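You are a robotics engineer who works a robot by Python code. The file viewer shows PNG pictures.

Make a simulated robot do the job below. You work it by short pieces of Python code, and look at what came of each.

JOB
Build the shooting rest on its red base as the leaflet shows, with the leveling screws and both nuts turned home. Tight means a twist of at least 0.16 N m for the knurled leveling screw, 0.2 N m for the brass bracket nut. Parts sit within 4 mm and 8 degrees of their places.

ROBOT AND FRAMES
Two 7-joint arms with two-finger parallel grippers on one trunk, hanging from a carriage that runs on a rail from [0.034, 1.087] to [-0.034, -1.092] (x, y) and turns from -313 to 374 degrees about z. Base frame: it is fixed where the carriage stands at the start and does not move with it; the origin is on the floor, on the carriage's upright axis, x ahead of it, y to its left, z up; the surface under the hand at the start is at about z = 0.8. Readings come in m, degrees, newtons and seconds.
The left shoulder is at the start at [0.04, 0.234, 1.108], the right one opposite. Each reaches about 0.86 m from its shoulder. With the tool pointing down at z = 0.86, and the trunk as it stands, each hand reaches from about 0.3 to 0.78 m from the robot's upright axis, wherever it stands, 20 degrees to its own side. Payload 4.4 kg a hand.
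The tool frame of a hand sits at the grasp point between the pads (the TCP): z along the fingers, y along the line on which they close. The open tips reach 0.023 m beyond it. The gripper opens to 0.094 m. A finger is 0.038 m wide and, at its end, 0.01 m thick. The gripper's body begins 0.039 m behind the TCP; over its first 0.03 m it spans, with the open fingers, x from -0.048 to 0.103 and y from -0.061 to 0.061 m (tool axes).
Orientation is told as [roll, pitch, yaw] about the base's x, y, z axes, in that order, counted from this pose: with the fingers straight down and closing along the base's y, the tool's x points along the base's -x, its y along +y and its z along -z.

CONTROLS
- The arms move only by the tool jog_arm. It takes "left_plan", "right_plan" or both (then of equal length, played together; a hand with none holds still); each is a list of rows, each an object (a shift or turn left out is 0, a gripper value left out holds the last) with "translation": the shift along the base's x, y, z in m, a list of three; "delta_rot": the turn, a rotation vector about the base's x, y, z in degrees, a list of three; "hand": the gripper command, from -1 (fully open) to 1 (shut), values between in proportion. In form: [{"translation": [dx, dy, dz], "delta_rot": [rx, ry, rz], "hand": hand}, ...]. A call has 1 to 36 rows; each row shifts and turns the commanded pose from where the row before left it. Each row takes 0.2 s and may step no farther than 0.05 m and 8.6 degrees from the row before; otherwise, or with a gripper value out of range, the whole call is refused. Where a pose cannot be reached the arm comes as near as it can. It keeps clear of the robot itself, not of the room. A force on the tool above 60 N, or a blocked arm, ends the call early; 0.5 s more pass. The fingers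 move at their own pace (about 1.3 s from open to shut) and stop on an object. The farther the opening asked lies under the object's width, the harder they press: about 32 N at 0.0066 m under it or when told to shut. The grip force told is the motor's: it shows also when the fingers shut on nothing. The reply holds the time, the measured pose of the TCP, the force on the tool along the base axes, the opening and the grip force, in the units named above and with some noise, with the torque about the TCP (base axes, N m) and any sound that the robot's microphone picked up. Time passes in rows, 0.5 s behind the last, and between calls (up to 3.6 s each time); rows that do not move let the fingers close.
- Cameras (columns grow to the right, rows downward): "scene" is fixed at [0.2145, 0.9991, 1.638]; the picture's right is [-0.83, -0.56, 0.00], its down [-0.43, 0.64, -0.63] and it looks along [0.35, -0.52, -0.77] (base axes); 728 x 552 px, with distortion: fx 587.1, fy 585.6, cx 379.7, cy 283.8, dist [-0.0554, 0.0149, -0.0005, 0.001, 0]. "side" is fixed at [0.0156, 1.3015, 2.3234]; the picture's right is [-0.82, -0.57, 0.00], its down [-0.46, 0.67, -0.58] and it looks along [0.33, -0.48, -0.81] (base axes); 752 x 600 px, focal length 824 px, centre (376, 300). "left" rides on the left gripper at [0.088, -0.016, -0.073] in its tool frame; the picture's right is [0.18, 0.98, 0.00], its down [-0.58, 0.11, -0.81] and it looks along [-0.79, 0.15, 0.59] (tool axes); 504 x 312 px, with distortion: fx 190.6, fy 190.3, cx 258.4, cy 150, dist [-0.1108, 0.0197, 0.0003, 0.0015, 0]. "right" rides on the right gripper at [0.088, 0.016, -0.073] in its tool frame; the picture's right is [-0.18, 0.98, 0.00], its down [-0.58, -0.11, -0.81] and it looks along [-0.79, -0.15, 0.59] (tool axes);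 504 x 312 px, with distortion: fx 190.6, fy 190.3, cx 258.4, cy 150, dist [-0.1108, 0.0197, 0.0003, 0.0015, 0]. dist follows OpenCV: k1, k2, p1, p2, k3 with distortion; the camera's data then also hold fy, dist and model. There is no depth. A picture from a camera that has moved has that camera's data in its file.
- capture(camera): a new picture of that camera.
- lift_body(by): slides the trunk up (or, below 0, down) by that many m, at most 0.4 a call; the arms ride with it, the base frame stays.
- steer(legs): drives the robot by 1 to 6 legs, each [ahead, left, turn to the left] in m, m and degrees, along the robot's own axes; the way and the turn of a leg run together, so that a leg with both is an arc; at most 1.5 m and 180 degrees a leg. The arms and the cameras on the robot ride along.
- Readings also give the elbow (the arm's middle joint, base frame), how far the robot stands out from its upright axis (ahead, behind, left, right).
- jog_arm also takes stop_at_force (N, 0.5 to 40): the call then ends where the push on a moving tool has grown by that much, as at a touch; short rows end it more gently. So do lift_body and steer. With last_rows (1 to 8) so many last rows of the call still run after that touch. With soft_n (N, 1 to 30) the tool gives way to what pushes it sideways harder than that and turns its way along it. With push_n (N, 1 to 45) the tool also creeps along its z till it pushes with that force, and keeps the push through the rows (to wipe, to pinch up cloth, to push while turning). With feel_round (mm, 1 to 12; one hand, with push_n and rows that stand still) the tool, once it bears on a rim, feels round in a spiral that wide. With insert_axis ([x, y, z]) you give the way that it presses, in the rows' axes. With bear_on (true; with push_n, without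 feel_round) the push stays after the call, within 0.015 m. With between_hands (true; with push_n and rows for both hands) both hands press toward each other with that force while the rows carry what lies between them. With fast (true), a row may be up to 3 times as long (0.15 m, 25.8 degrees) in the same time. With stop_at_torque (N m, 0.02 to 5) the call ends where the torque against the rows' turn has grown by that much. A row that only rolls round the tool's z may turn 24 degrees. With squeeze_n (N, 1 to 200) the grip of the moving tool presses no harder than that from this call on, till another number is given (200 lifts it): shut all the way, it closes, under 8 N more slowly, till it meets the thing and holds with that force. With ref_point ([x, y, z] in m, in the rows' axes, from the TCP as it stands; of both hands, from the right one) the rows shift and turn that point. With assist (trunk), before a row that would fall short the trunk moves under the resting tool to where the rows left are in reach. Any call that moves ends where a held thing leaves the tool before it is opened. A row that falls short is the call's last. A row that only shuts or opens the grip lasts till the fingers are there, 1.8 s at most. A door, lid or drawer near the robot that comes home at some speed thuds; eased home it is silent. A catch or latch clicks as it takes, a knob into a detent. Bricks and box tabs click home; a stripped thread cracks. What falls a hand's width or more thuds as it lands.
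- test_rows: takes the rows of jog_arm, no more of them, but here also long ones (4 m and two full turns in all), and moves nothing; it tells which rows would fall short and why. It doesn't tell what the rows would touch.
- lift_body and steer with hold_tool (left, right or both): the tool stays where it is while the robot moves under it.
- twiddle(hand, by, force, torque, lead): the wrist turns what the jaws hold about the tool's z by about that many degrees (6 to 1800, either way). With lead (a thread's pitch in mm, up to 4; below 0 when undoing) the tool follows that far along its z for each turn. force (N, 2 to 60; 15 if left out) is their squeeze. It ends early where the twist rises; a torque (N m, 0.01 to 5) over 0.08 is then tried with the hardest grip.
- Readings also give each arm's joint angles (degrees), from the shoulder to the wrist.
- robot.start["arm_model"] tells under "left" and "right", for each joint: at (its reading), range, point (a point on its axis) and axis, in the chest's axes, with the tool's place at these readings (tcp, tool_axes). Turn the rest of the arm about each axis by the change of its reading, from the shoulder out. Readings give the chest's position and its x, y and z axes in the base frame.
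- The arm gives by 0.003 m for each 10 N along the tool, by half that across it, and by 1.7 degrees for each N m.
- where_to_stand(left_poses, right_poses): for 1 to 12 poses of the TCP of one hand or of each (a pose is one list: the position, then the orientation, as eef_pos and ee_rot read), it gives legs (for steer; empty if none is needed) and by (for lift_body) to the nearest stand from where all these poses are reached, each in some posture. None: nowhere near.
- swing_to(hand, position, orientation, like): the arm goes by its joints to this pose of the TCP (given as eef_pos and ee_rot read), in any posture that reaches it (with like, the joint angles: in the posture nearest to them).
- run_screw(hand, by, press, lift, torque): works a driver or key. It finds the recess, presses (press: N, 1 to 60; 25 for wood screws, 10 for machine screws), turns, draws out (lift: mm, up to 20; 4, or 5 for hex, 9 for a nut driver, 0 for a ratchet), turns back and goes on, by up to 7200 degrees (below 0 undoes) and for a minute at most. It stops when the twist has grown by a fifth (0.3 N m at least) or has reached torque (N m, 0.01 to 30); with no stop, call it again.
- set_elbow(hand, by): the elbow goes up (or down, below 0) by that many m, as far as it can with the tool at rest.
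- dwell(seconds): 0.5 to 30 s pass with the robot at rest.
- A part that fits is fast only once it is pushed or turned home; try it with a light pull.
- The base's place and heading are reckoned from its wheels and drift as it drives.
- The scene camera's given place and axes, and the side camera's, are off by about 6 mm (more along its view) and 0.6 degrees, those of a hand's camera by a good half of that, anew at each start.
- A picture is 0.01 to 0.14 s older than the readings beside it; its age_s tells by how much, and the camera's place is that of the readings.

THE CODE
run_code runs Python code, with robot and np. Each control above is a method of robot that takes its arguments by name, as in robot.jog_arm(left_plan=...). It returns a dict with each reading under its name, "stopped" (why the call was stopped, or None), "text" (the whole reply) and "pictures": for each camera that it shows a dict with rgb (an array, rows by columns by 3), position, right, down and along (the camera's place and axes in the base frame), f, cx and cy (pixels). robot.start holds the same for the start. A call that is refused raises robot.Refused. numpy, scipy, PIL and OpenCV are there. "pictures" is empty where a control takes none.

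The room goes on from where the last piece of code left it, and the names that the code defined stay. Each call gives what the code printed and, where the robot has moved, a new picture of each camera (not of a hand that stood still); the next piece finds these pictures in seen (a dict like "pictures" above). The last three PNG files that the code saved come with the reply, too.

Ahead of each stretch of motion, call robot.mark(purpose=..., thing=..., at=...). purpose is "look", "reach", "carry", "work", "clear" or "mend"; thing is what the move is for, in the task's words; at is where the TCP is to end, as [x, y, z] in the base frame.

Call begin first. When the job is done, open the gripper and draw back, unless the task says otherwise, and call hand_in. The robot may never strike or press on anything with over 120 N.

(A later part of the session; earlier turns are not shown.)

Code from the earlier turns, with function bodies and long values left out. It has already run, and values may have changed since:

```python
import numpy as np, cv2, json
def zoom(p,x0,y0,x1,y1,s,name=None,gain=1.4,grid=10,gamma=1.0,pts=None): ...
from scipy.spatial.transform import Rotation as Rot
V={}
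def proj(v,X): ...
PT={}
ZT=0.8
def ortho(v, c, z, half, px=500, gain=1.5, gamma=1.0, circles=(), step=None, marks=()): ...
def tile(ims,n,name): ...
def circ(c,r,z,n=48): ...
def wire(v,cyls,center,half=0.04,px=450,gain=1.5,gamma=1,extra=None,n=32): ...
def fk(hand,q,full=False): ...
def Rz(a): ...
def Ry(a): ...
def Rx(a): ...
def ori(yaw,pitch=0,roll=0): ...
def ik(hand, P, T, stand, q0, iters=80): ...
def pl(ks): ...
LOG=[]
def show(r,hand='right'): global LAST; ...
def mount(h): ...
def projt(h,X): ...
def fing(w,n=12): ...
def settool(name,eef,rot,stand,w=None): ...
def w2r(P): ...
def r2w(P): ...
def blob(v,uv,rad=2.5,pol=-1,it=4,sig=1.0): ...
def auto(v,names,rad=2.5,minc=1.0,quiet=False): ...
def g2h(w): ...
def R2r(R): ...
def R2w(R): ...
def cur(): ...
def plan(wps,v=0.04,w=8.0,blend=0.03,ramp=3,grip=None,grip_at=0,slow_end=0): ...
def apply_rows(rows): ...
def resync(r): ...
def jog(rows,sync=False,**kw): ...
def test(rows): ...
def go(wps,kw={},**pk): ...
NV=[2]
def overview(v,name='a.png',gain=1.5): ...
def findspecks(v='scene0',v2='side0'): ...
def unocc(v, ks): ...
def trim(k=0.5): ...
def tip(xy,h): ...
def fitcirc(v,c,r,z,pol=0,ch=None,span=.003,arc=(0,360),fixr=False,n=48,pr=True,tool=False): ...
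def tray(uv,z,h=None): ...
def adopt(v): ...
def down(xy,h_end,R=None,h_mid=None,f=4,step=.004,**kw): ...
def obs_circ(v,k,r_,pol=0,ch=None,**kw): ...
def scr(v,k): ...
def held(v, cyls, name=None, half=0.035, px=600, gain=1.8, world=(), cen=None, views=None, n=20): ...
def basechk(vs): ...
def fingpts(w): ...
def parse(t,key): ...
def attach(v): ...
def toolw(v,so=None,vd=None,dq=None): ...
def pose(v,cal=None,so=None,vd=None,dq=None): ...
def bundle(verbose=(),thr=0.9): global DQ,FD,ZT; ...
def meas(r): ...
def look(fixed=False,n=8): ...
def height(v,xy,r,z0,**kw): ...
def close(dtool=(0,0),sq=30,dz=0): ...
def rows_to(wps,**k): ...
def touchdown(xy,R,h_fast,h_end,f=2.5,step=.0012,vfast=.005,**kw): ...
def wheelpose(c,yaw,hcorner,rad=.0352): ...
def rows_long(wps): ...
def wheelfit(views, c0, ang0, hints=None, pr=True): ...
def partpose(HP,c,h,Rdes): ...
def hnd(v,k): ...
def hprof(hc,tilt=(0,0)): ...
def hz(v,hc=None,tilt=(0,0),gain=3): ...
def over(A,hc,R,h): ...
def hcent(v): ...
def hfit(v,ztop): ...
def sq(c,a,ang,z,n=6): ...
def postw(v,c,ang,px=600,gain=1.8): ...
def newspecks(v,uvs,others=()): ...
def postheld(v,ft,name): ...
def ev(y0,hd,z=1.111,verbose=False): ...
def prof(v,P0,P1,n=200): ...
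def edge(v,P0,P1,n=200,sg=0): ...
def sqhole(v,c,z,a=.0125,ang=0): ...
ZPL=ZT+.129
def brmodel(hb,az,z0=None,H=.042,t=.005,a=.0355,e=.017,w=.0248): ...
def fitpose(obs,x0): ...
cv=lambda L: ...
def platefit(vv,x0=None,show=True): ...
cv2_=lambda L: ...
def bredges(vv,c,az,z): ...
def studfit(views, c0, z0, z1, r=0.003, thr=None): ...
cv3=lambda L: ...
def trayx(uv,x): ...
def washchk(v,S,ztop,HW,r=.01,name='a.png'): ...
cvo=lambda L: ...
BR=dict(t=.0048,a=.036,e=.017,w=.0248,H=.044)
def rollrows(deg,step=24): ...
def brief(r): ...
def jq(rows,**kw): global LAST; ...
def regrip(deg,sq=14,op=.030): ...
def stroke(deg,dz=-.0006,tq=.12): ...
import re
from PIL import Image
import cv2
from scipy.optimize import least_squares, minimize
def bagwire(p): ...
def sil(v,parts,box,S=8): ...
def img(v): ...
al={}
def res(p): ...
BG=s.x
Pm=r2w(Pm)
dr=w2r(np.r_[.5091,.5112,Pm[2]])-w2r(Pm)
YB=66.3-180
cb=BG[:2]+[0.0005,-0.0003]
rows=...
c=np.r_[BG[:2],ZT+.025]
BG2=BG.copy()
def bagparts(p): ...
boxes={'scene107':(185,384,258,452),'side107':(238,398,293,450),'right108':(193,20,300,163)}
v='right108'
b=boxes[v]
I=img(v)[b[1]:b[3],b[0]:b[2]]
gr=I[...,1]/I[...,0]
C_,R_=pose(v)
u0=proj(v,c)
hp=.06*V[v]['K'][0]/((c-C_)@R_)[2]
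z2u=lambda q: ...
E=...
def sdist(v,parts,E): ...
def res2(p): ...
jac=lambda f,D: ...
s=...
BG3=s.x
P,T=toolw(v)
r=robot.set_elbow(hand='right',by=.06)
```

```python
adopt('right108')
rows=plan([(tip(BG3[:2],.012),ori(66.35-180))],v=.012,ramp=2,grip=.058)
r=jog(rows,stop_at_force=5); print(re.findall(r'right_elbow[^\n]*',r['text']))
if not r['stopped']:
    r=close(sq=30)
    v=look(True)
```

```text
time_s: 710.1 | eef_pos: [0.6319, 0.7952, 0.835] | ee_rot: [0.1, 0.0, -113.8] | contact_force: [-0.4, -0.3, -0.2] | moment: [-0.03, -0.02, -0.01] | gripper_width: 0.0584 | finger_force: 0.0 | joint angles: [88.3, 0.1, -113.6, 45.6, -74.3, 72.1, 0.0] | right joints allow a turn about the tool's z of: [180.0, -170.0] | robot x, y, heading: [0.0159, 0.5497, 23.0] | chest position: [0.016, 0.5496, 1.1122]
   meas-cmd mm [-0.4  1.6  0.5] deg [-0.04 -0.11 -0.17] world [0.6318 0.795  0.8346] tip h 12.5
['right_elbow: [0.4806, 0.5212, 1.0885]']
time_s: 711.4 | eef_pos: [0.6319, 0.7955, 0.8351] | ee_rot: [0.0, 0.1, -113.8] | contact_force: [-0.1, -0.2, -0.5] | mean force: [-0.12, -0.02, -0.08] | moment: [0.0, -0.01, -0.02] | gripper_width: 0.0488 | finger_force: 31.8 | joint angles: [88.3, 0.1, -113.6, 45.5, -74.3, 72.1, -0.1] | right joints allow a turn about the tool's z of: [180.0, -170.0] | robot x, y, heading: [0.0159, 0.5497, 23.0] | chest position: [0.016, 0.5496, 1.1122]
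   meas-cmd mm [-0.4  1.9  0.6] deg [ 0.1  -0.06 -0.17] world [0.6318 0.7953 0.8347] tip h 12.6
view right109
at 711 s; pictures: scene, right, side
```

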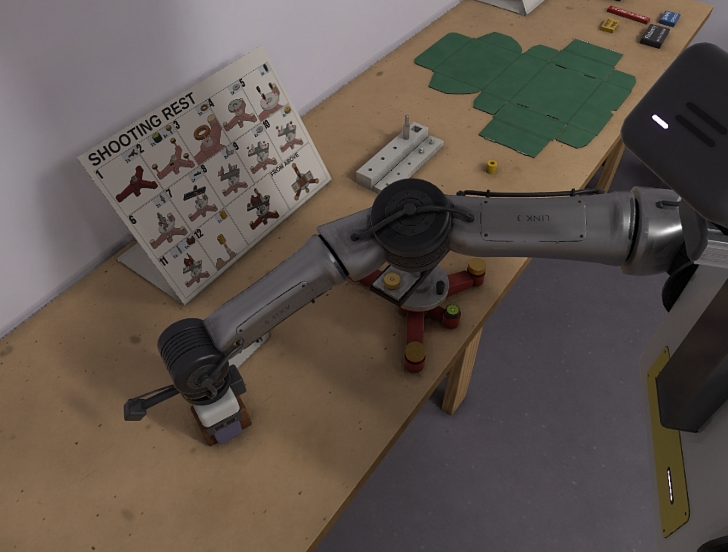

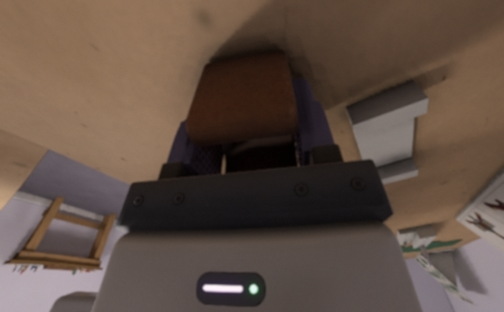

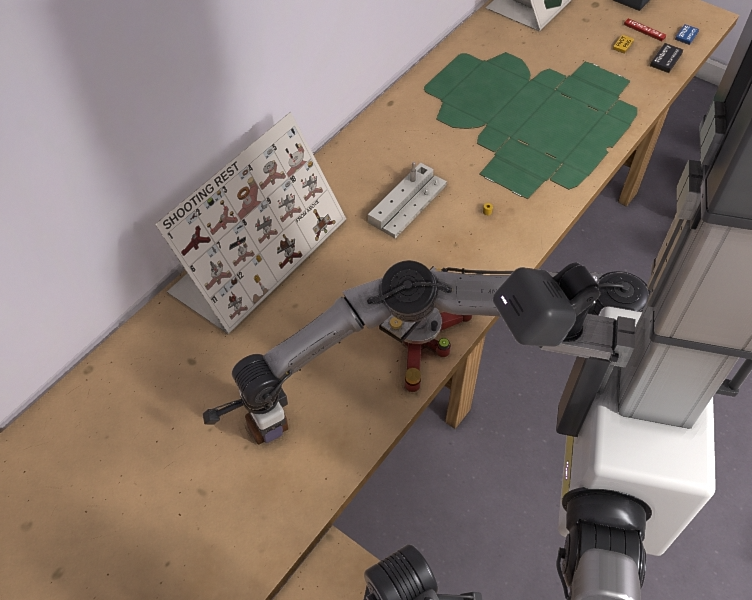

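```python
v='right109'
c=np.r_[BG3[:2],ZT+.025]
BG4=BG3.copy(); BG4[4]=.0495
tile([wire(v,[],c,.065,900,2.6,.8,bagwire(BG4)),wire('scene109',[],c,.06,900,1.8,1,bagwire(BG4))],2,'bag.png')
P,T=toolw(v); print(P,((np.r_[BG3[:2],ZT]-P)@T*1e3).round(1))
```

```text
[0.63200116 0.7946746  0.83494477] [-1.1  0.7 35.8]
at 711 s; pictures: bag.png
```

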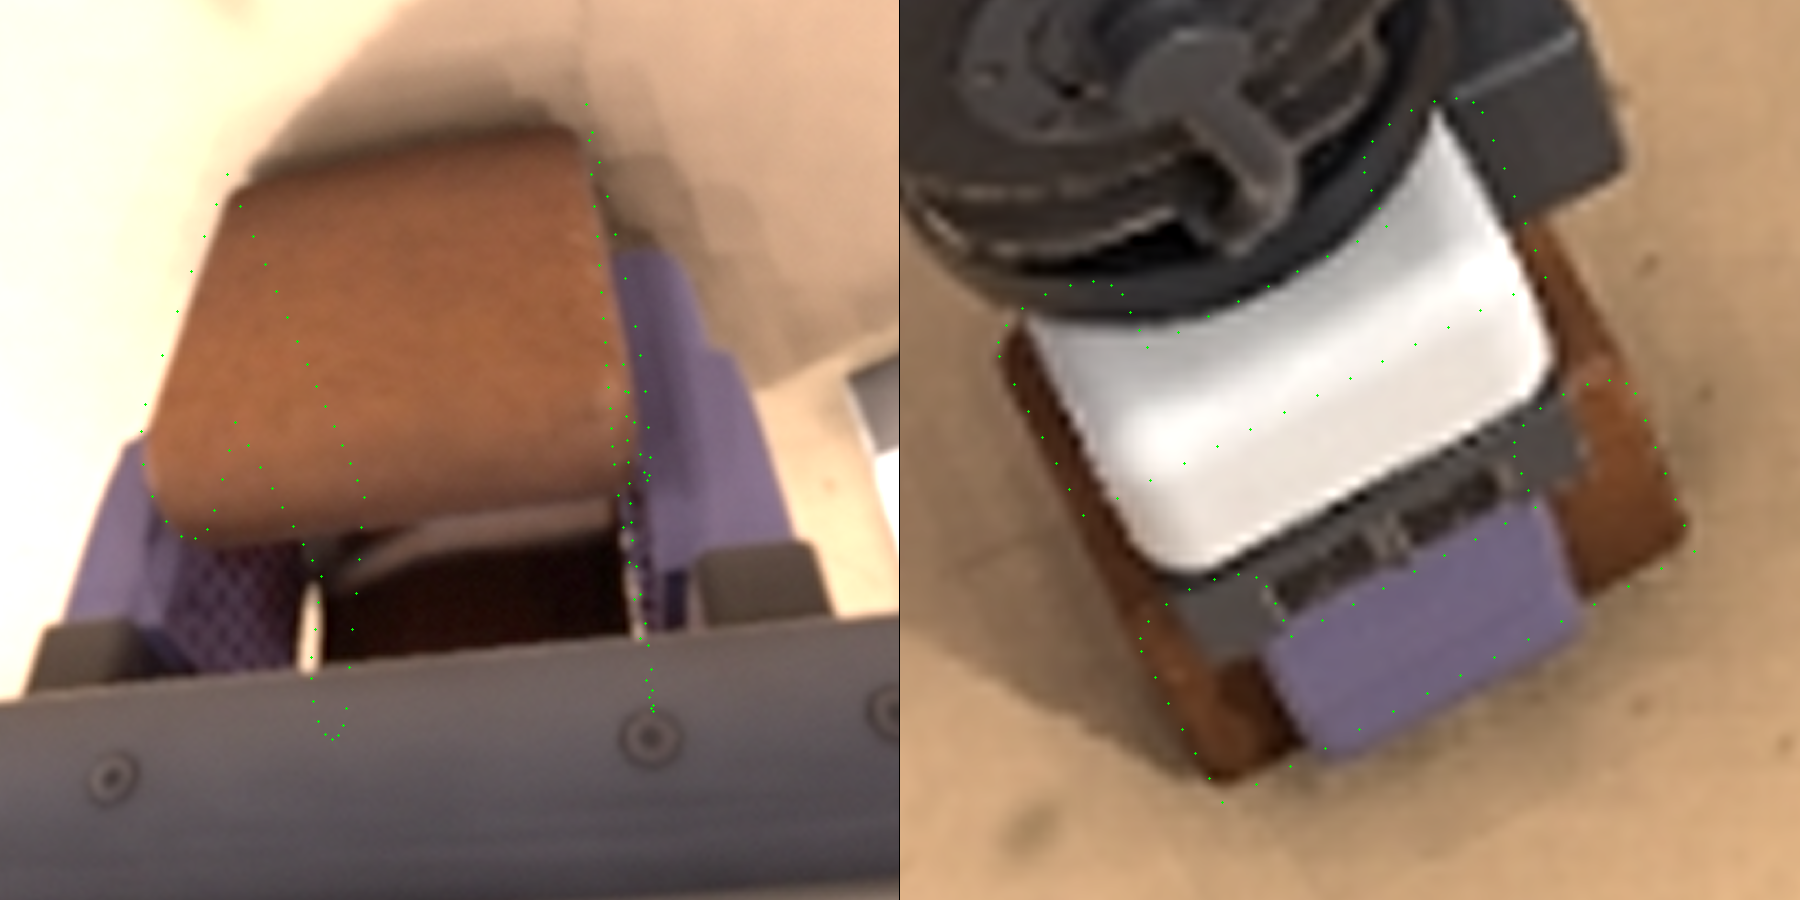

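```python
adopt('right109')
HB=np.array([-.0011,-.0003,.0358])
PC=np.array([.5106,.4330]); RB=ori(-88.9)
tgt=PC-(RB@HB)[:2]
robot.mark(purpose='carry',thing='brown bag',at=list(w2r(tip(tgt,.142))))
P,T=cur()
rows=plan([(tip(P[:2]+[-.003,-.01],.13),T),(tip((.575,.64),.222),ori(-102)),(tip(tgt,.222),RB),(tip(tgt,.197),RB)],v=.04,blend=[.06,.05,.02],slow_end=2)
print(len(rows)); test(rows)
r=jog(rows); print(re.findall(r'right_elbow[^\n]*',r['text']))
v=look(True)
```

```text
17
test: 17 every row is in reach
time_s: 715.2 | eef_pos: [0.5099, 0.434, 1.0195] | ee_rot: [0.1, 0.3, -88.7] | contact_force: [0.3, -0.1, -1.6] | moment: [0.03, 0.03, 0.01] | gripper_width: 0.0488 | finger_force: 32.2 | joint angles: [119.5, 64.4, -112.3, 125.1, -77.3, 86.5, -10.5] | right joints allow a turn about the tool's z of: [180.0, -160.0] | robot x, y, heading: [0.0159, 0.5497, 23.0] | chest position: [0.0162, 0.5501, 1.1103]
   meas-cmd mm [-0.8 -0.3  0. ] deg [ 0.31 -0.04  0.17] world [0.5101 0.4338 1.0191] tip h 197.0
['right_elbow: [0.4276, 0.1147, 1.1934]']
view right110
at 715 s; pictures: scene, right, side
```

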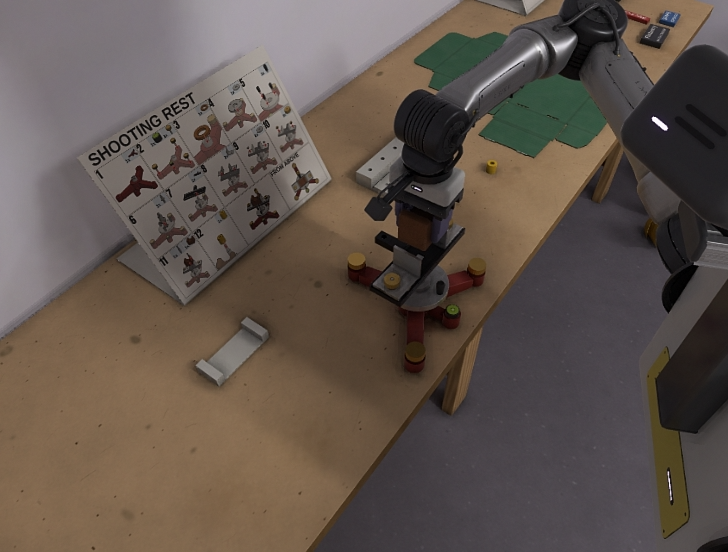

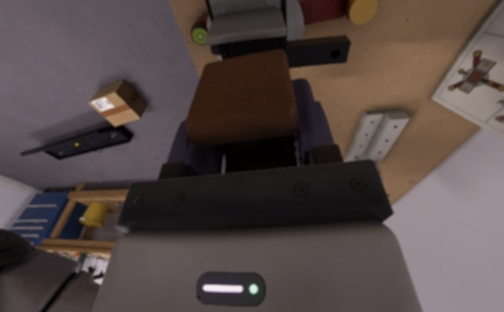

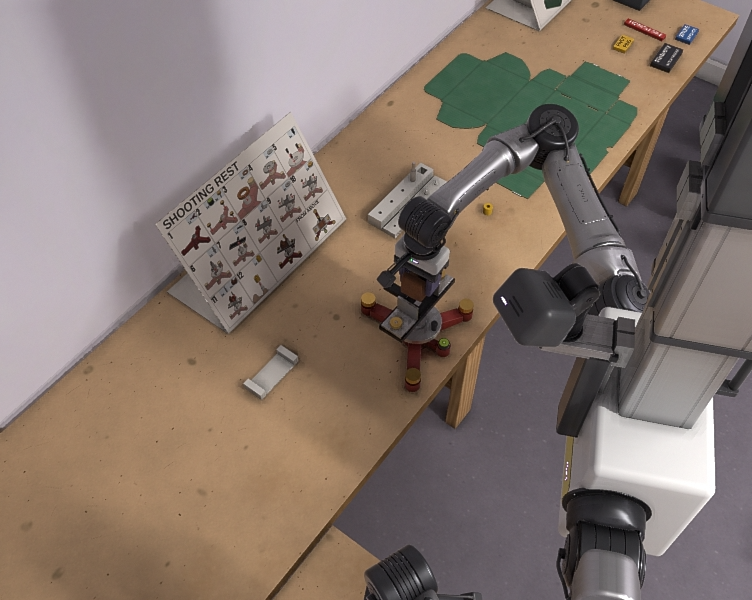

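```python
v='right110'
print(BR)
names=[n for n in PT if True]
vis=[]
for n in PT:
    u=proj(v,PT[n]) if np.ndim(PT[n])==1 and len(PT[n])==3 else None
    if u is not None and 5<u[0]<499 and 5<u[1]<150: vis.append((n,u.round(0).tolist()))
print(vis)
def platewire(c,hd,z=ZPL):
    R_=Rz(hd); pts=[]
    for sx in(-1,1):
        pts+=[[sx*.0253,y,.004] for y in np.linspace(-.1,.1,41)]
    for sy in(-1,1):
        for yy in(.0375,.0435): pts+=[[x,sy*yy,.044] for x in np.linspace(-.025,.025,11)]
    pts+=list(circ([.073,0],.0043,0,12))
    return np.array(pts)@R_.T+np.r_[c,z]
im=wire(v,[],np.r_[.535,.445,ZPL+.02],.075,1200,2.6,.75,platewire(PC,1.1))
tile([im[200:1000]],1,'hov.png')
tile([wire('scene110',[],np.r_[PC,ZPL+.03],.11,900,1.8,.9,platewire(PC,1.1)),wire('side110',[],np.r_[PC,ZPL+.03],.11,900,1.6,.9,platewire(PC,1.1))],2,'hov2.png')
```

```text
{'t': 0.0048, 'a': 0.036, 'e': 0.017, 'w': 0.0248, 'H': 0.044}
[('H1', [288.0, 144.0]), ('S3', [266.0, 141.0]), ('bsq', [255.0, 31.0]), ('h1', [395.0, 127.0]), ('h2', [387.0, 140.0]), ('l1', [372.0, 122.0]), ('l2', [366.0, 135.0]), ('l3', [361.0, 146.0]), ('legF', [358.0, 5.0]), ('legR', [231.0, 96.0]), ('level', [311.0, 129.0]), ('nutA', [239.0, 137.0]), ('t1', [324.0, 143.0]), ('t3', [338.0, 127.0]), ('t4', [351.0, 44.0]), ('washB', [344.0, 106.0]), ('H2', [405.0, 52.0]), ('cup', [201.0, 33.0]), ('nutB', [444.0, 51.0]), ('t24', [457.0, 134.0]), ('t28', [340.0, 121.0]), ('t29', [399.0, 82.0]), ('t30', [265.0, 142.0]), ('t31', [318.0, 104.0]), ('t32', [365.0, 48.0]), ('t33', [318.0, 75.0]), ('t34', [307.0, 77.0]), ('t36', [313.0, 70.0]), ('t37', [244.0, 117.0]), ('t39', [300.0, 68.0]), ('level2', [200.0, 36.0]), ('headF', [363.0, 10.0]), ('headR', [231.0, 103.0]), ('a2', [219.0, 40.0]), ('a3', [279.0, 59.0]), ('t201', [403.0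, 138.0]), ('t202', [451.0, 107.0]), ('t203', [478.0, 105.0]), ('t207', [422.0, 137.0])]
at 715 s; pictures: hov.png, hov2.png
```

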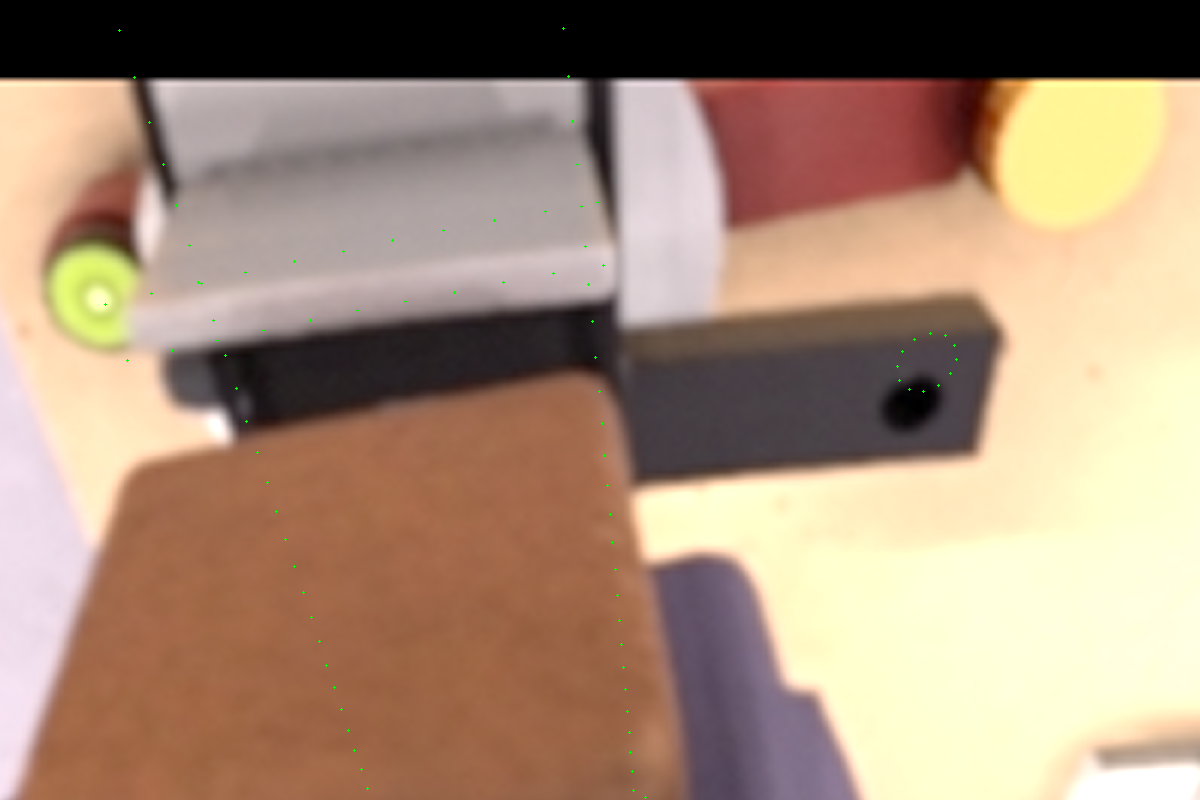

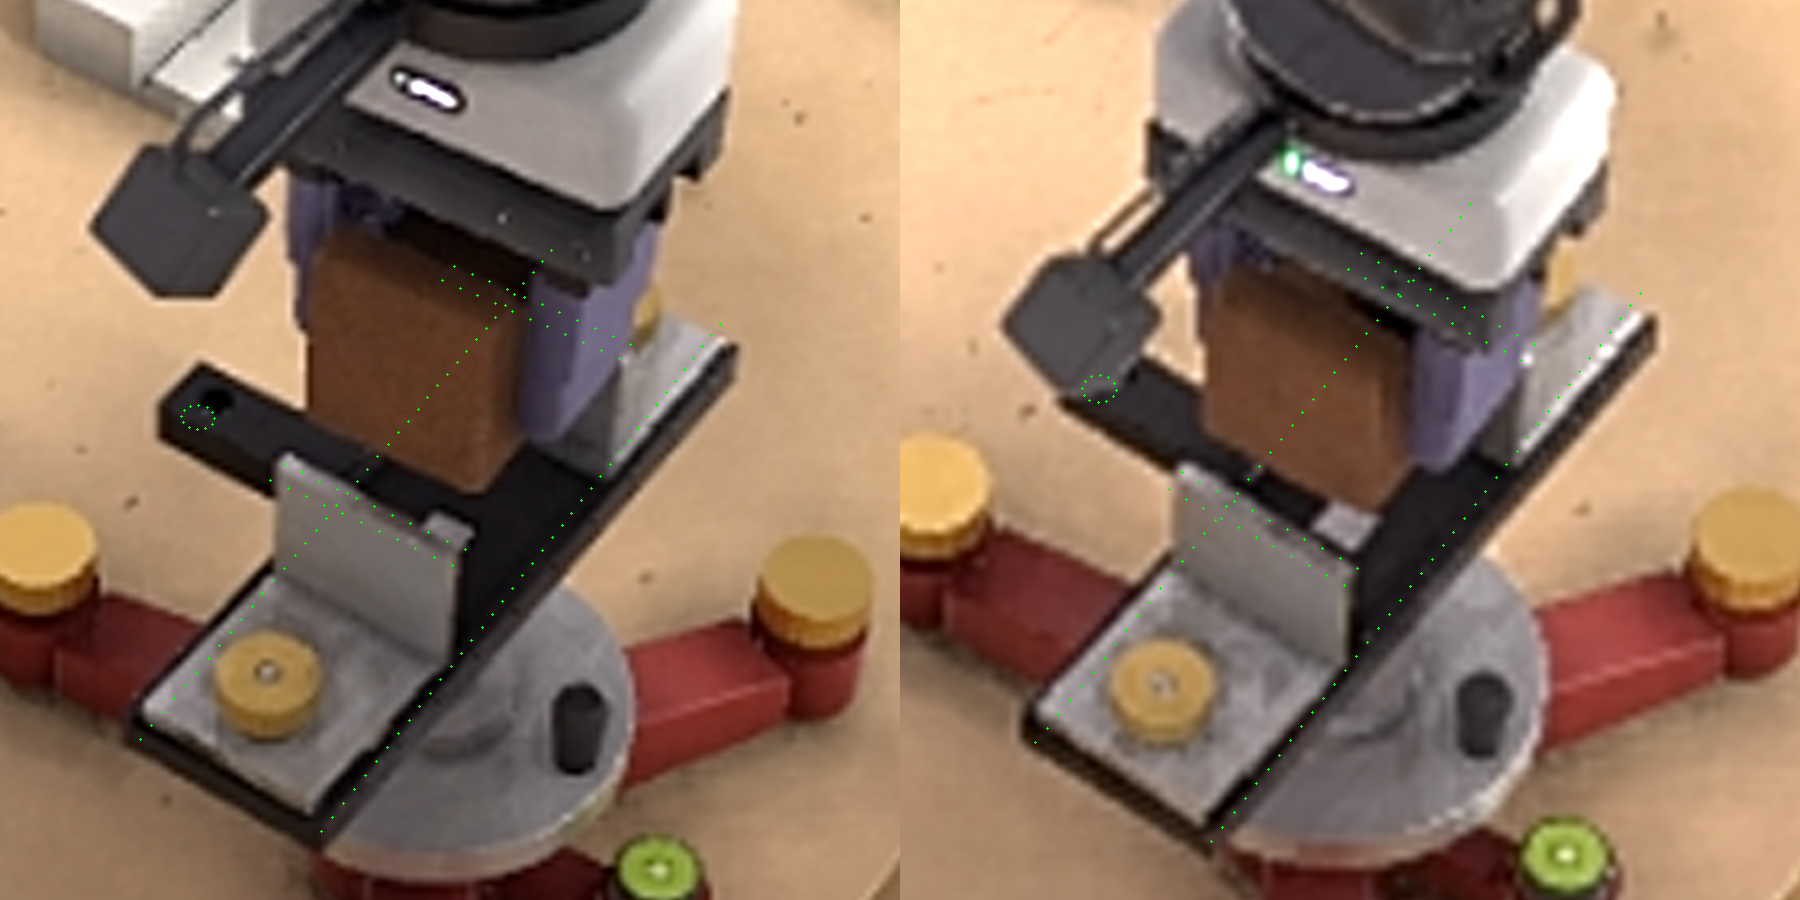

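```python
ims=[]
for n in (106,107,108,109,110):
    ims.append(wire('scene%d'%n,[],np.r_[PC,ZPL+.0],.125,600,2.0,.9,platewire(PC,1.1)))
ims.append(wire('side108',[],np.r_[PC,ZPL+.0],.125,600,1.6,.9,platewire(PC,1.1)))
tile(ims,3,'hist.png')
```

```text
at 715 s; pictures: hist.png
```

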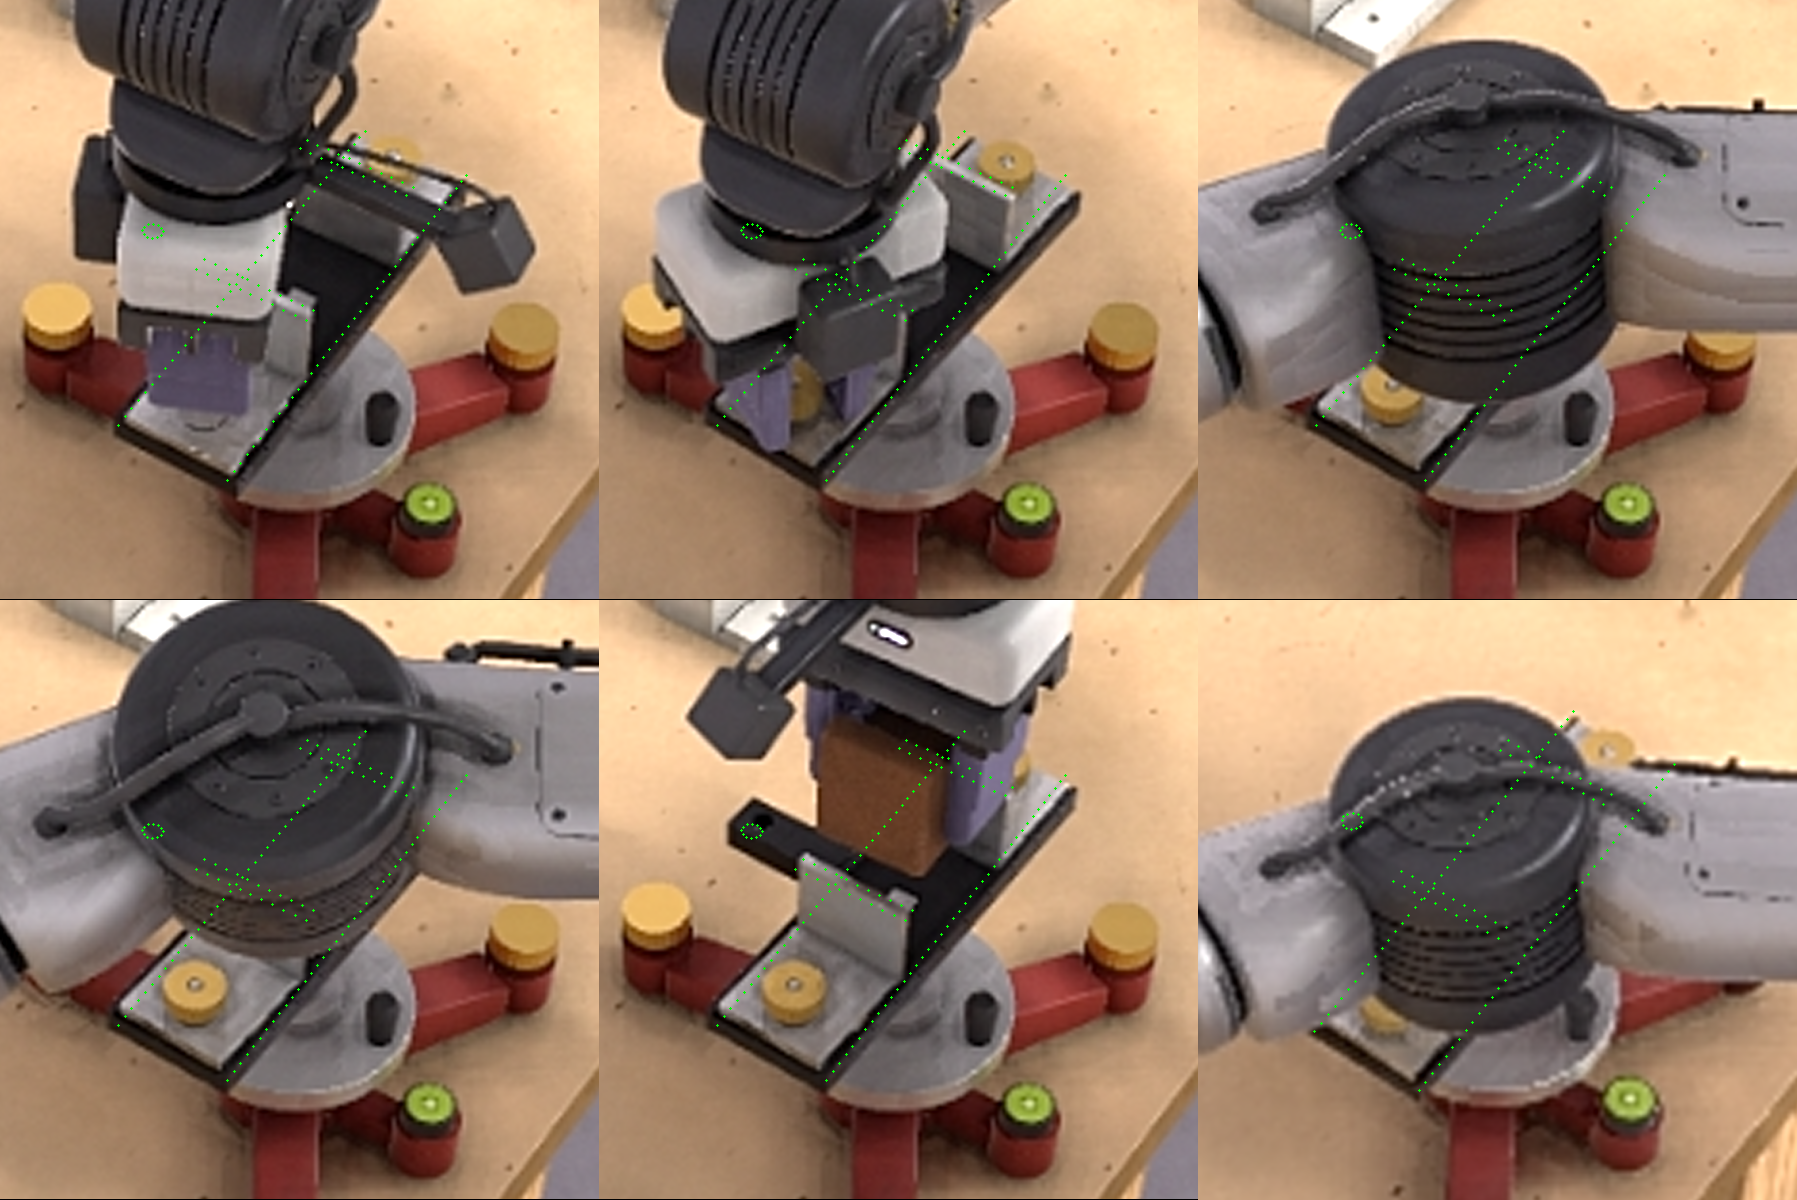

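```python
v='right110'
auto(v,['h1','h2','l1','l2','l3','t201','t202','t203','t207','t29','t24','t4','t32','t28','t3'])
bundle([v])
def zpx(v,c,half,px,q):
    u=proj(v,c); C,R=pose(v); hp=half*V[v]['K'][0]/((np.array(c)-C)@R)[2]
    return np.array(u)-hp+(np.array(q,float)+.5)/(px/2/hp)-.5
a=zoom(V['right110'],195,0,355,80,11,None,3.0,10,.7)
tile([a],1,'hov.png')
b=zoom(V['scene110'],368,222,470,308,9,None,2.0,10,.85); c_=zoom(V['side110'],375,268,460,345,10,None,1.6,10,.85)
tile([b[:770,:900],c_[:770,:850]],2,'hov2.png') if False else None
Image.fromarray(np.hstack([b[:770,:918],c_[:770,:850]])).save('hov2.png')
```

```text
right110 h1(15.6,0.1) h2(12.9,0.3) l1(11.3,0.2) l2(9.6,0.2) l3(6.6,0.3) t29(1.3,0.5) t32(2.5,0.1) t28(1.5,0.2) t3(1.7,0.2)
ZT 0.7991 cost 537.7 camR [3.1 2.9 1.7] [-0.02  0.2   0.19] DQ [-0.02 -0.02 -0.04 -0.02  0.01 -0.05  0.05]
stand [ 0.  -0.6] 0.04 last view d right110 [ 0.  -0.1  0.1] [-0.04 -0.01  0.  ]
at 715 s; pictures: hov.png, hov2.png
```

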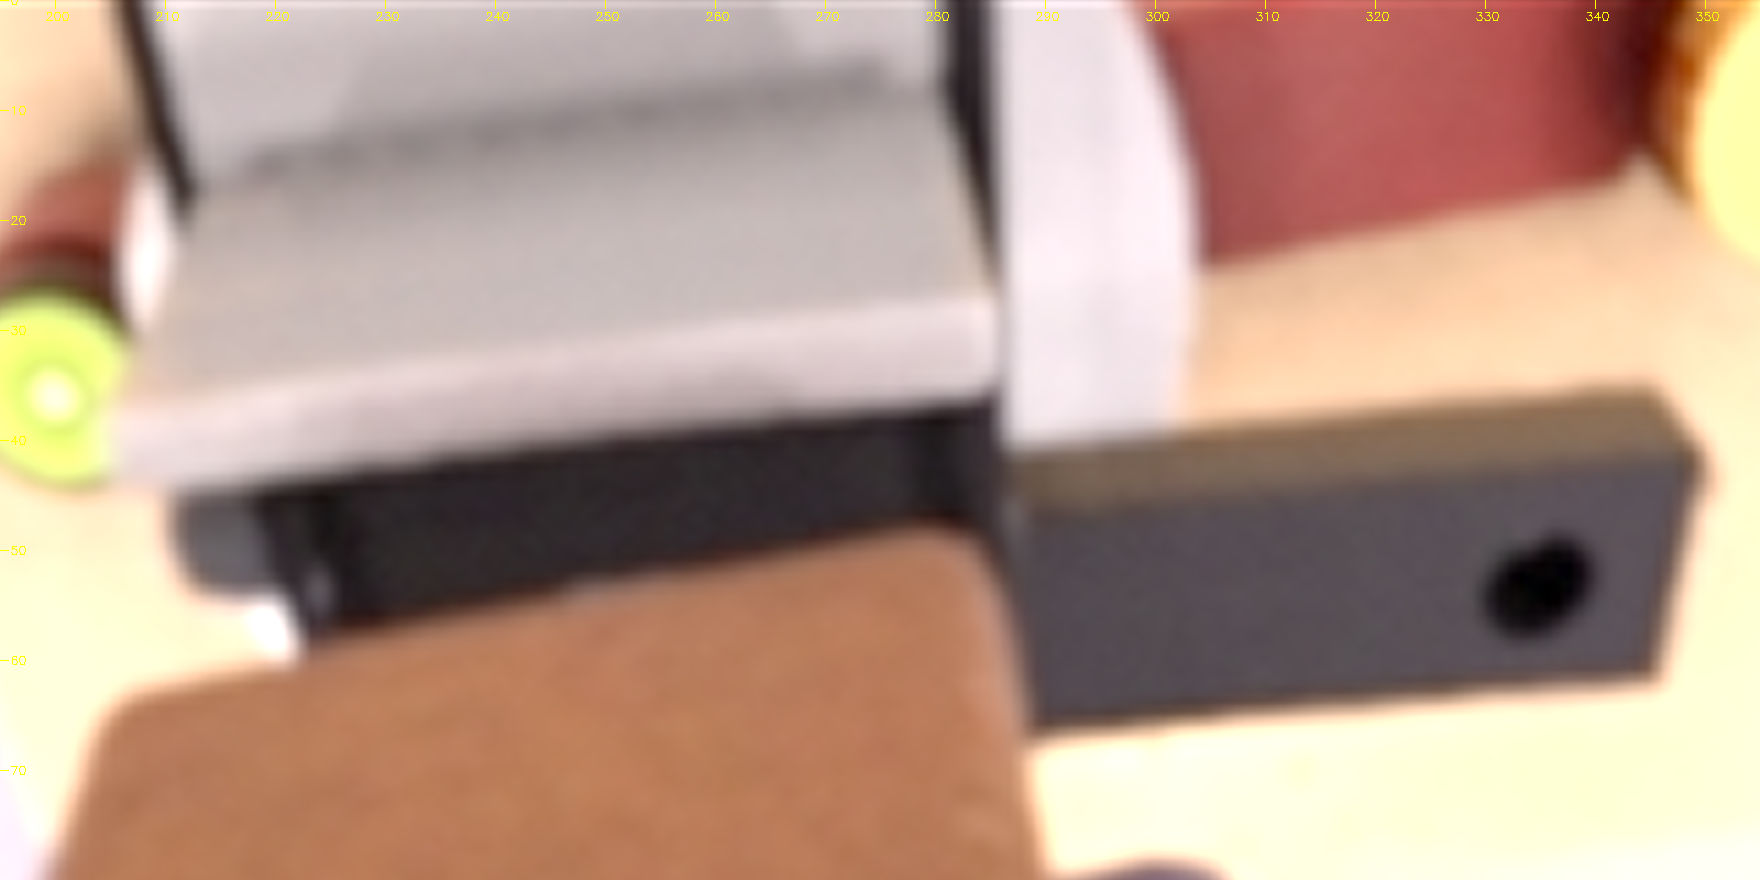

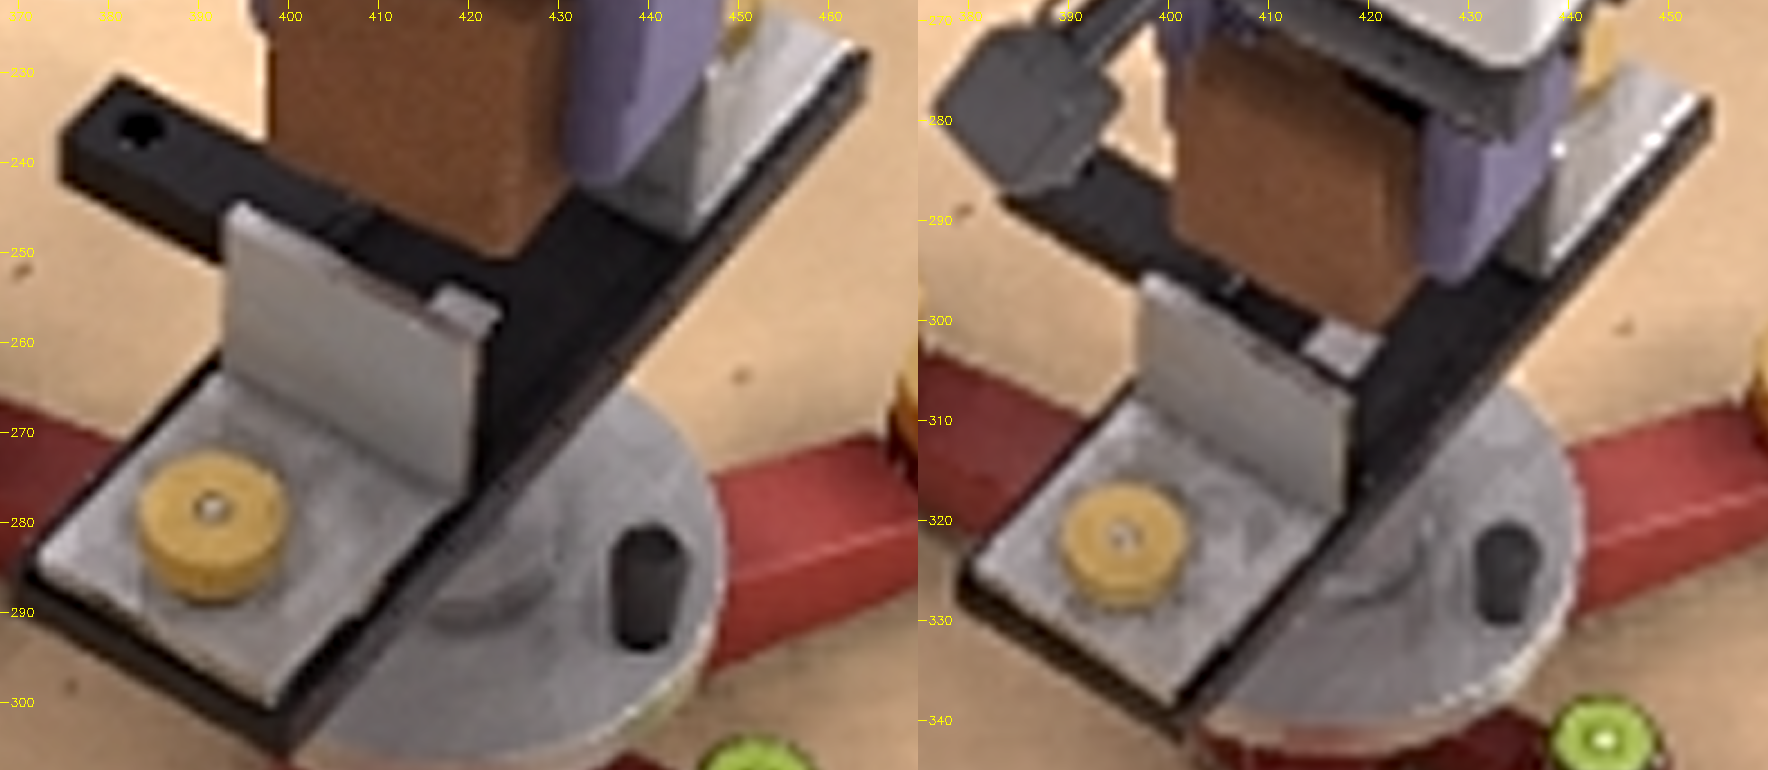

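```python
w=.0248
def model(x):
    dl,dr_,xl,xr,th,Hh=x[6:12]
    yi=.0376+dl; yo=yi+.0048; ye=.0954+dl; yri=-.0376+dr_; yre=-.0954+dr_
    return [('right110',[[th,0,-.001],[xl+w,yo,Hh],[xl+w,yi,Hh],[xl-w,yi,Hh],[xl-w,yo,Hh],[xl+w,yo,.0048],[xl-w,yo,.0048]],[(334.4,53.0),(285.0,26.5),(285.2,35.1),(204.0,44.3),(205.6,37.0),(280.4,6.8),(212.3,15.9)]),
     ('scene110',[[th,0,-.001],[0,.0784,.0185],[xl+w,yi,Hh],[xl+w,yo,Hh],[xl+w,yo,.0048],[xl-w,yo,.0048],[xl+w,ye,.0048],[xl-w,ye,.0048],[xr-w,yri,.001],[xr-w,yre,.0048],[0,0,0]],[(383.4,235.7),(390.9,278.1),(394.2,243.7),(392.7,245.2),(392.2,262.8),(418.8,276.7),(371.5,283.7),(397.5,299.3),(443.6,248.2),(462.8,226.8),(418.8,255.9)]),
     ('side110',[[0,.0784,.0185],[xl+w,yi,Hh],[0,0,0],[xl+w,ye,.0048],[xl-w,ye,.0048],[xr-w,yri,.001],[xr-w,yre,.0048]],[(395.3,321.2),(397.7,294.7),(417,302.2),(380.2,324.5),(399.9,337.5),(437,295.2),(452.9,277.1)])]
x0=np.r_[PC,ZPL,0,0,0,0,0,0,0,.073,.044]
def f(x):
    Rb=Rot.from_rotvec(x[3:6]).as_matrix()
    return np.concatenate([(proj(vv,np.array(M_)@Rb.T+x[:3])-np.array(u_)).ravel() for vv,M_,u_ in model(x)]+[(x[6:]-x0[6:])/np.array([.002,.002,.0006,.0006,.001,.001])*.5,[(x[2]-ZPL)/.001*.5]])
s=least_squares(f,x0,x_scale=[1e-3]*3+[.01]*3+[1e-3]*6); x=s.x
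print('pos',x[:2].round(4),'h',((x[2]-ZT)*1e3).round(1),'rot',np.degrees(x[3:6]).round(2),'offs',(x[6:]*1e3).round(1)); print(s.fun.round(1))
cov=np.linalg.inv(s.jac.T@s.jac)*.25; sd=np.sqrt(np.diag(cov)); print((sd[:3]*1e3).round(2),np.degrees(sd[3:6]).round(2),(sd[6:]*1e3).round(2))
PLx=x.copy()
```

```text
pos [0.5104 0.4325] h 130.7 rot [ 0.01 -0.31 -2.84] offs [-0.1  0.4 -1.   1.1 71.6 43.9]
[ 0.6  0.1  0.5 -0.   0.4 -0.3  1.4  0.5 -2.5  0.1 -0.1  0.1  1.1  0.
  0.   1.1  0.   0.2  0.2  0.5 -0.1  0.9 -0.3  0.1 -1.   0.7  0.2 -0.2
  0.4 -0.4  0.5  0.3  0.1 -0.   0.4 -0.1 -0.3 -0.   0.5  0.3  0.5 -0.5
  0.3 -0.1  0.1 -0.4  0.2  0.5  0.3  0.3 -0.   0.1 -0.8  0.9 -0.7 -0.
  0.9]
[0.37 0.43 0.46] [0.33 0.35 0.21] [0.45 0.74 0.38 0.47 0.52 0.52]
at 715 s; pictures: none, as the robot has not moved
```

```python
adopt('right110')
RB=ori(-92.7); C0=np.array([.5104,.4327])
tgt=C0-(RB@HB)[:2]; print(tgt,cur()[0])
rows=plan([(tip(tgt,.1905),RB)],v=.004,w=2.5,ramp=1); print(len(rows))
rows+=[{'translation':[0,0,-.0015]}]*4+[{'translation':[0,0,-.0048]}]*7+[{'translation':[0,0,-.0013]}]*10
r=jog(rows,stop_at_force=3)
v=look(True)
```

```text
[0.51075148 0.43378465] [0.51030484 0.43292139 1.0194744 ]
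2
time_s: 720.0 | eef_pos: [0.5109, 0.4358, 0.9646] | ee_rot: [0.4, -0.1, -93.1] | contact_force: [0.2, -0.2, -2.1] | moment: [0.01, 0.03, 0.0] | gripper_width: 0.0488 | finger_force: 32.5 | joint angles: [113.3, 64.0, -115.5, 126.3, -84.8, 80.8, -4.5] | right joints allow a turn about the tool's z of: [170.0, -160.0] | robot x, y, heading: [0.0159, 0.5497, 23.0] | chest position: [0.017, 0.5492, 1.1139] | stopped in row 22 (right hand): the force on the tool changed by as much as was asked; the commanded pose now lies on the row's line, as far along as the tool got
STOPPED: stopped in row 22 (right hand): the force on the tool changed by as much as was asked; the commanded pose now lies on the row's line, as far along as the tool got
   meas-cmd mm [0.3 1.8 4.2] deg [-0.11 -0.35 -0.42] world [0.511  0.4356 0.9642] tip h 142.1
view right111
at 720 s; pictures: scene, right, side
```

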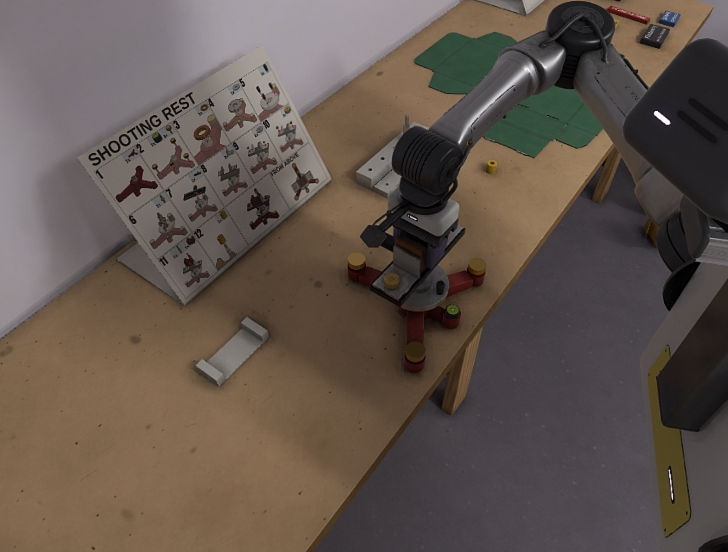

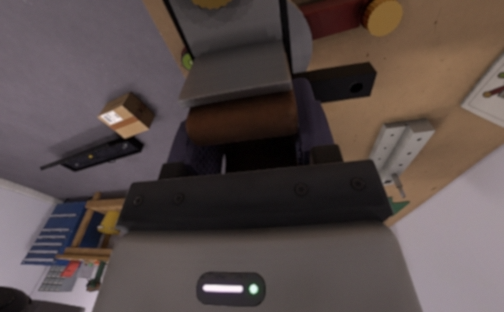

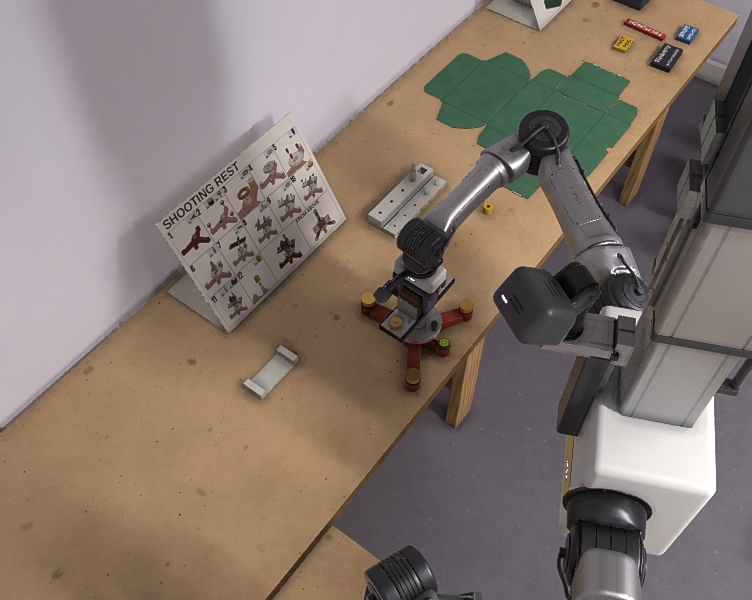

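```python
v='right111'
auto(v,['h1','h2','h3','l1','l2','l3','t29','t32','t28','t3'])
bundle([v])
P,T=toolw(v); Bc=P+T@HB; print(P,Bc,(Bc[2]-ZT)*1e3)
a=zoom(V['right111'],165,20,325,160,6,None,3.0,10,.7)
b=zoom(V['scene111'],375,222,465,306,10,None,2.2,10,.8)
Image.fromarray(np.hstack([a[:840,:900],b[:840,:900]])).save('hov2.png')
```

```text
right111 h1(15.1,0.1) h2(13.3,0.2) h3(10.7,0.2) l1(11.4,0.0) l2(8.1,0.4) l3(6.5,0.2) t29(1.5,0.2) t32(3.1,0.2) t28(1.6,0.4) t3(1.6,0.2)
ZT 0.7991 cost 540.4 camR [3.1 2.9 1.7] [-0.02  0.2   0.19] DQ [-0.02 -0.02 -0.04 -0.02  0.01 -0.05  0.05]
stand [ 0.  -0.6] 0.04 last view d right111 [ 0.1  0.  -0.1] [0.   0.01 0.04]
[0.51097695 0.43487736 0.96480319] [0.51080976 0.43370175 0.92900473] 129.88784581764713
at 720 s; pictures: hov2.png
```

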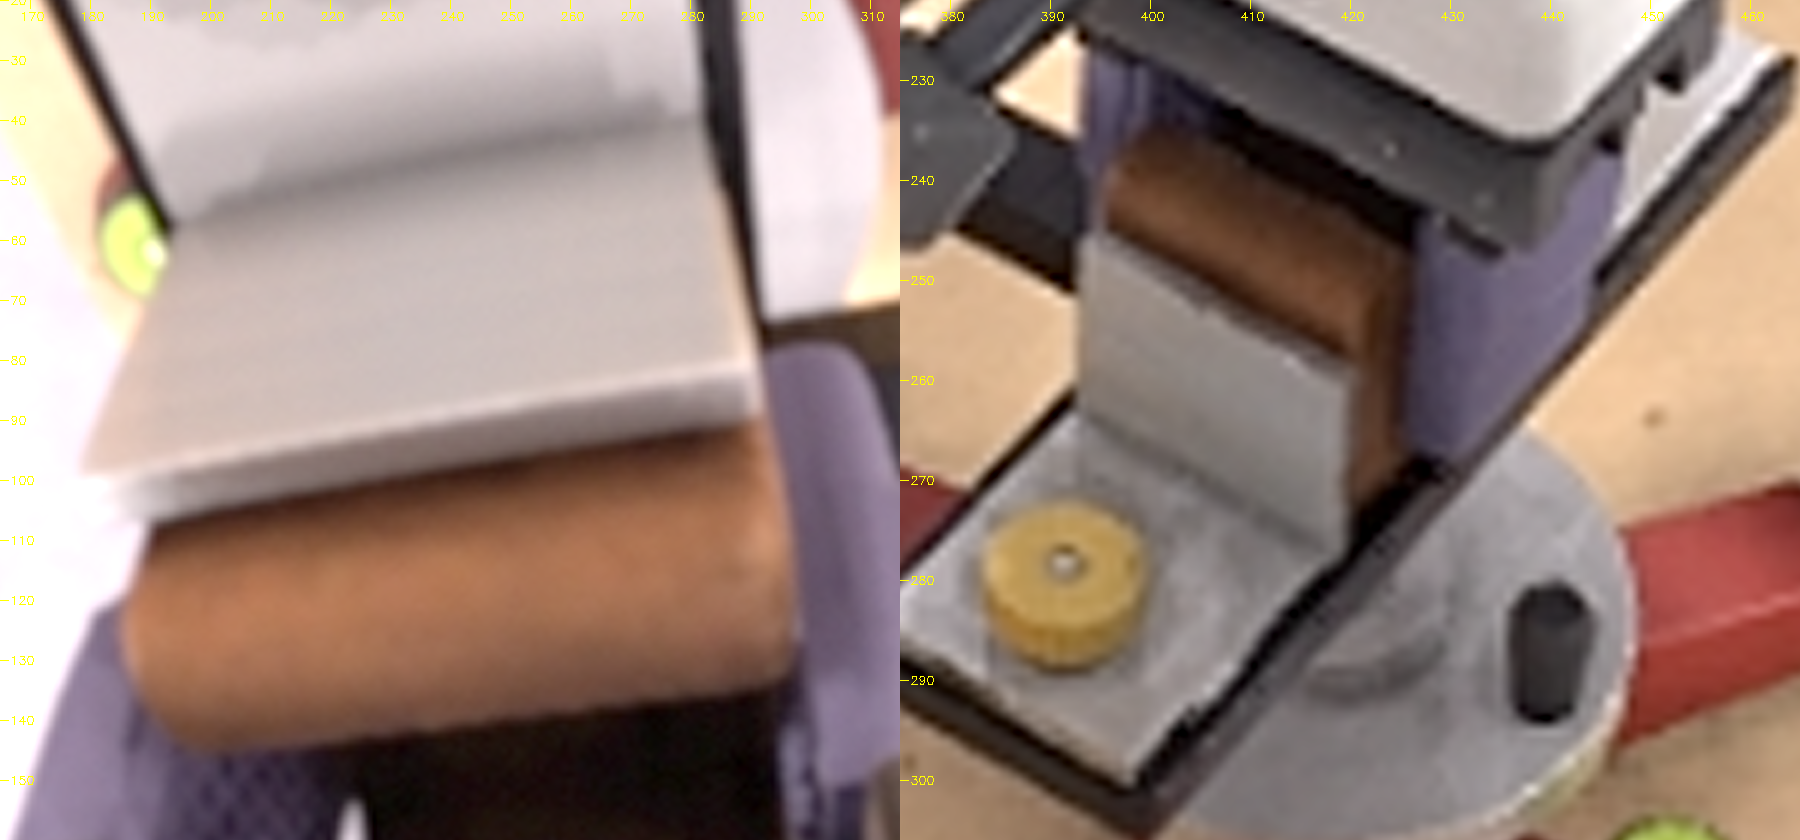

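```python
adopt('right111')
robot.mark(purpose='carry',thing='brown bag',at=list(w2r(tip((.5106,.4340),.142))))
r=jq([{'translation':[-.0001,-.0003,-.0002],'delta_rot':[0,0,1.5]}]*3+[{}],stop_at_torque=.35)
print(r['right_ee_rot'])
v=look(True)
a=zoom(V[v],165,0,400,140,5,None,3.0,10,.7)
tile([wire(v,[],np.r_[.545,.445,ZPL+.01],.075,900,2.6,.75,platewire((.5105,.4328),1.1,ZPL+.0005)),wire('scene%d'%NV[0],[],np.r_[PC,ZPL+.01],.11,900,1.8,.9,platewire((.5105,.4328),1.1,ZPL+.0005))],2,'hov2.png')
```

```text
t 720.8 [0.5099 0.435 ] h 142.5 F [0.9, -0.4, 0.0] M [0.09, 0.03, -0.02] w 0.0488 32.3 J7 -9.3 el 1.175  
[0.2, -0.1, -88.4]
view right112
at 721 s; pictures: scene, right, side, hov2.png
```

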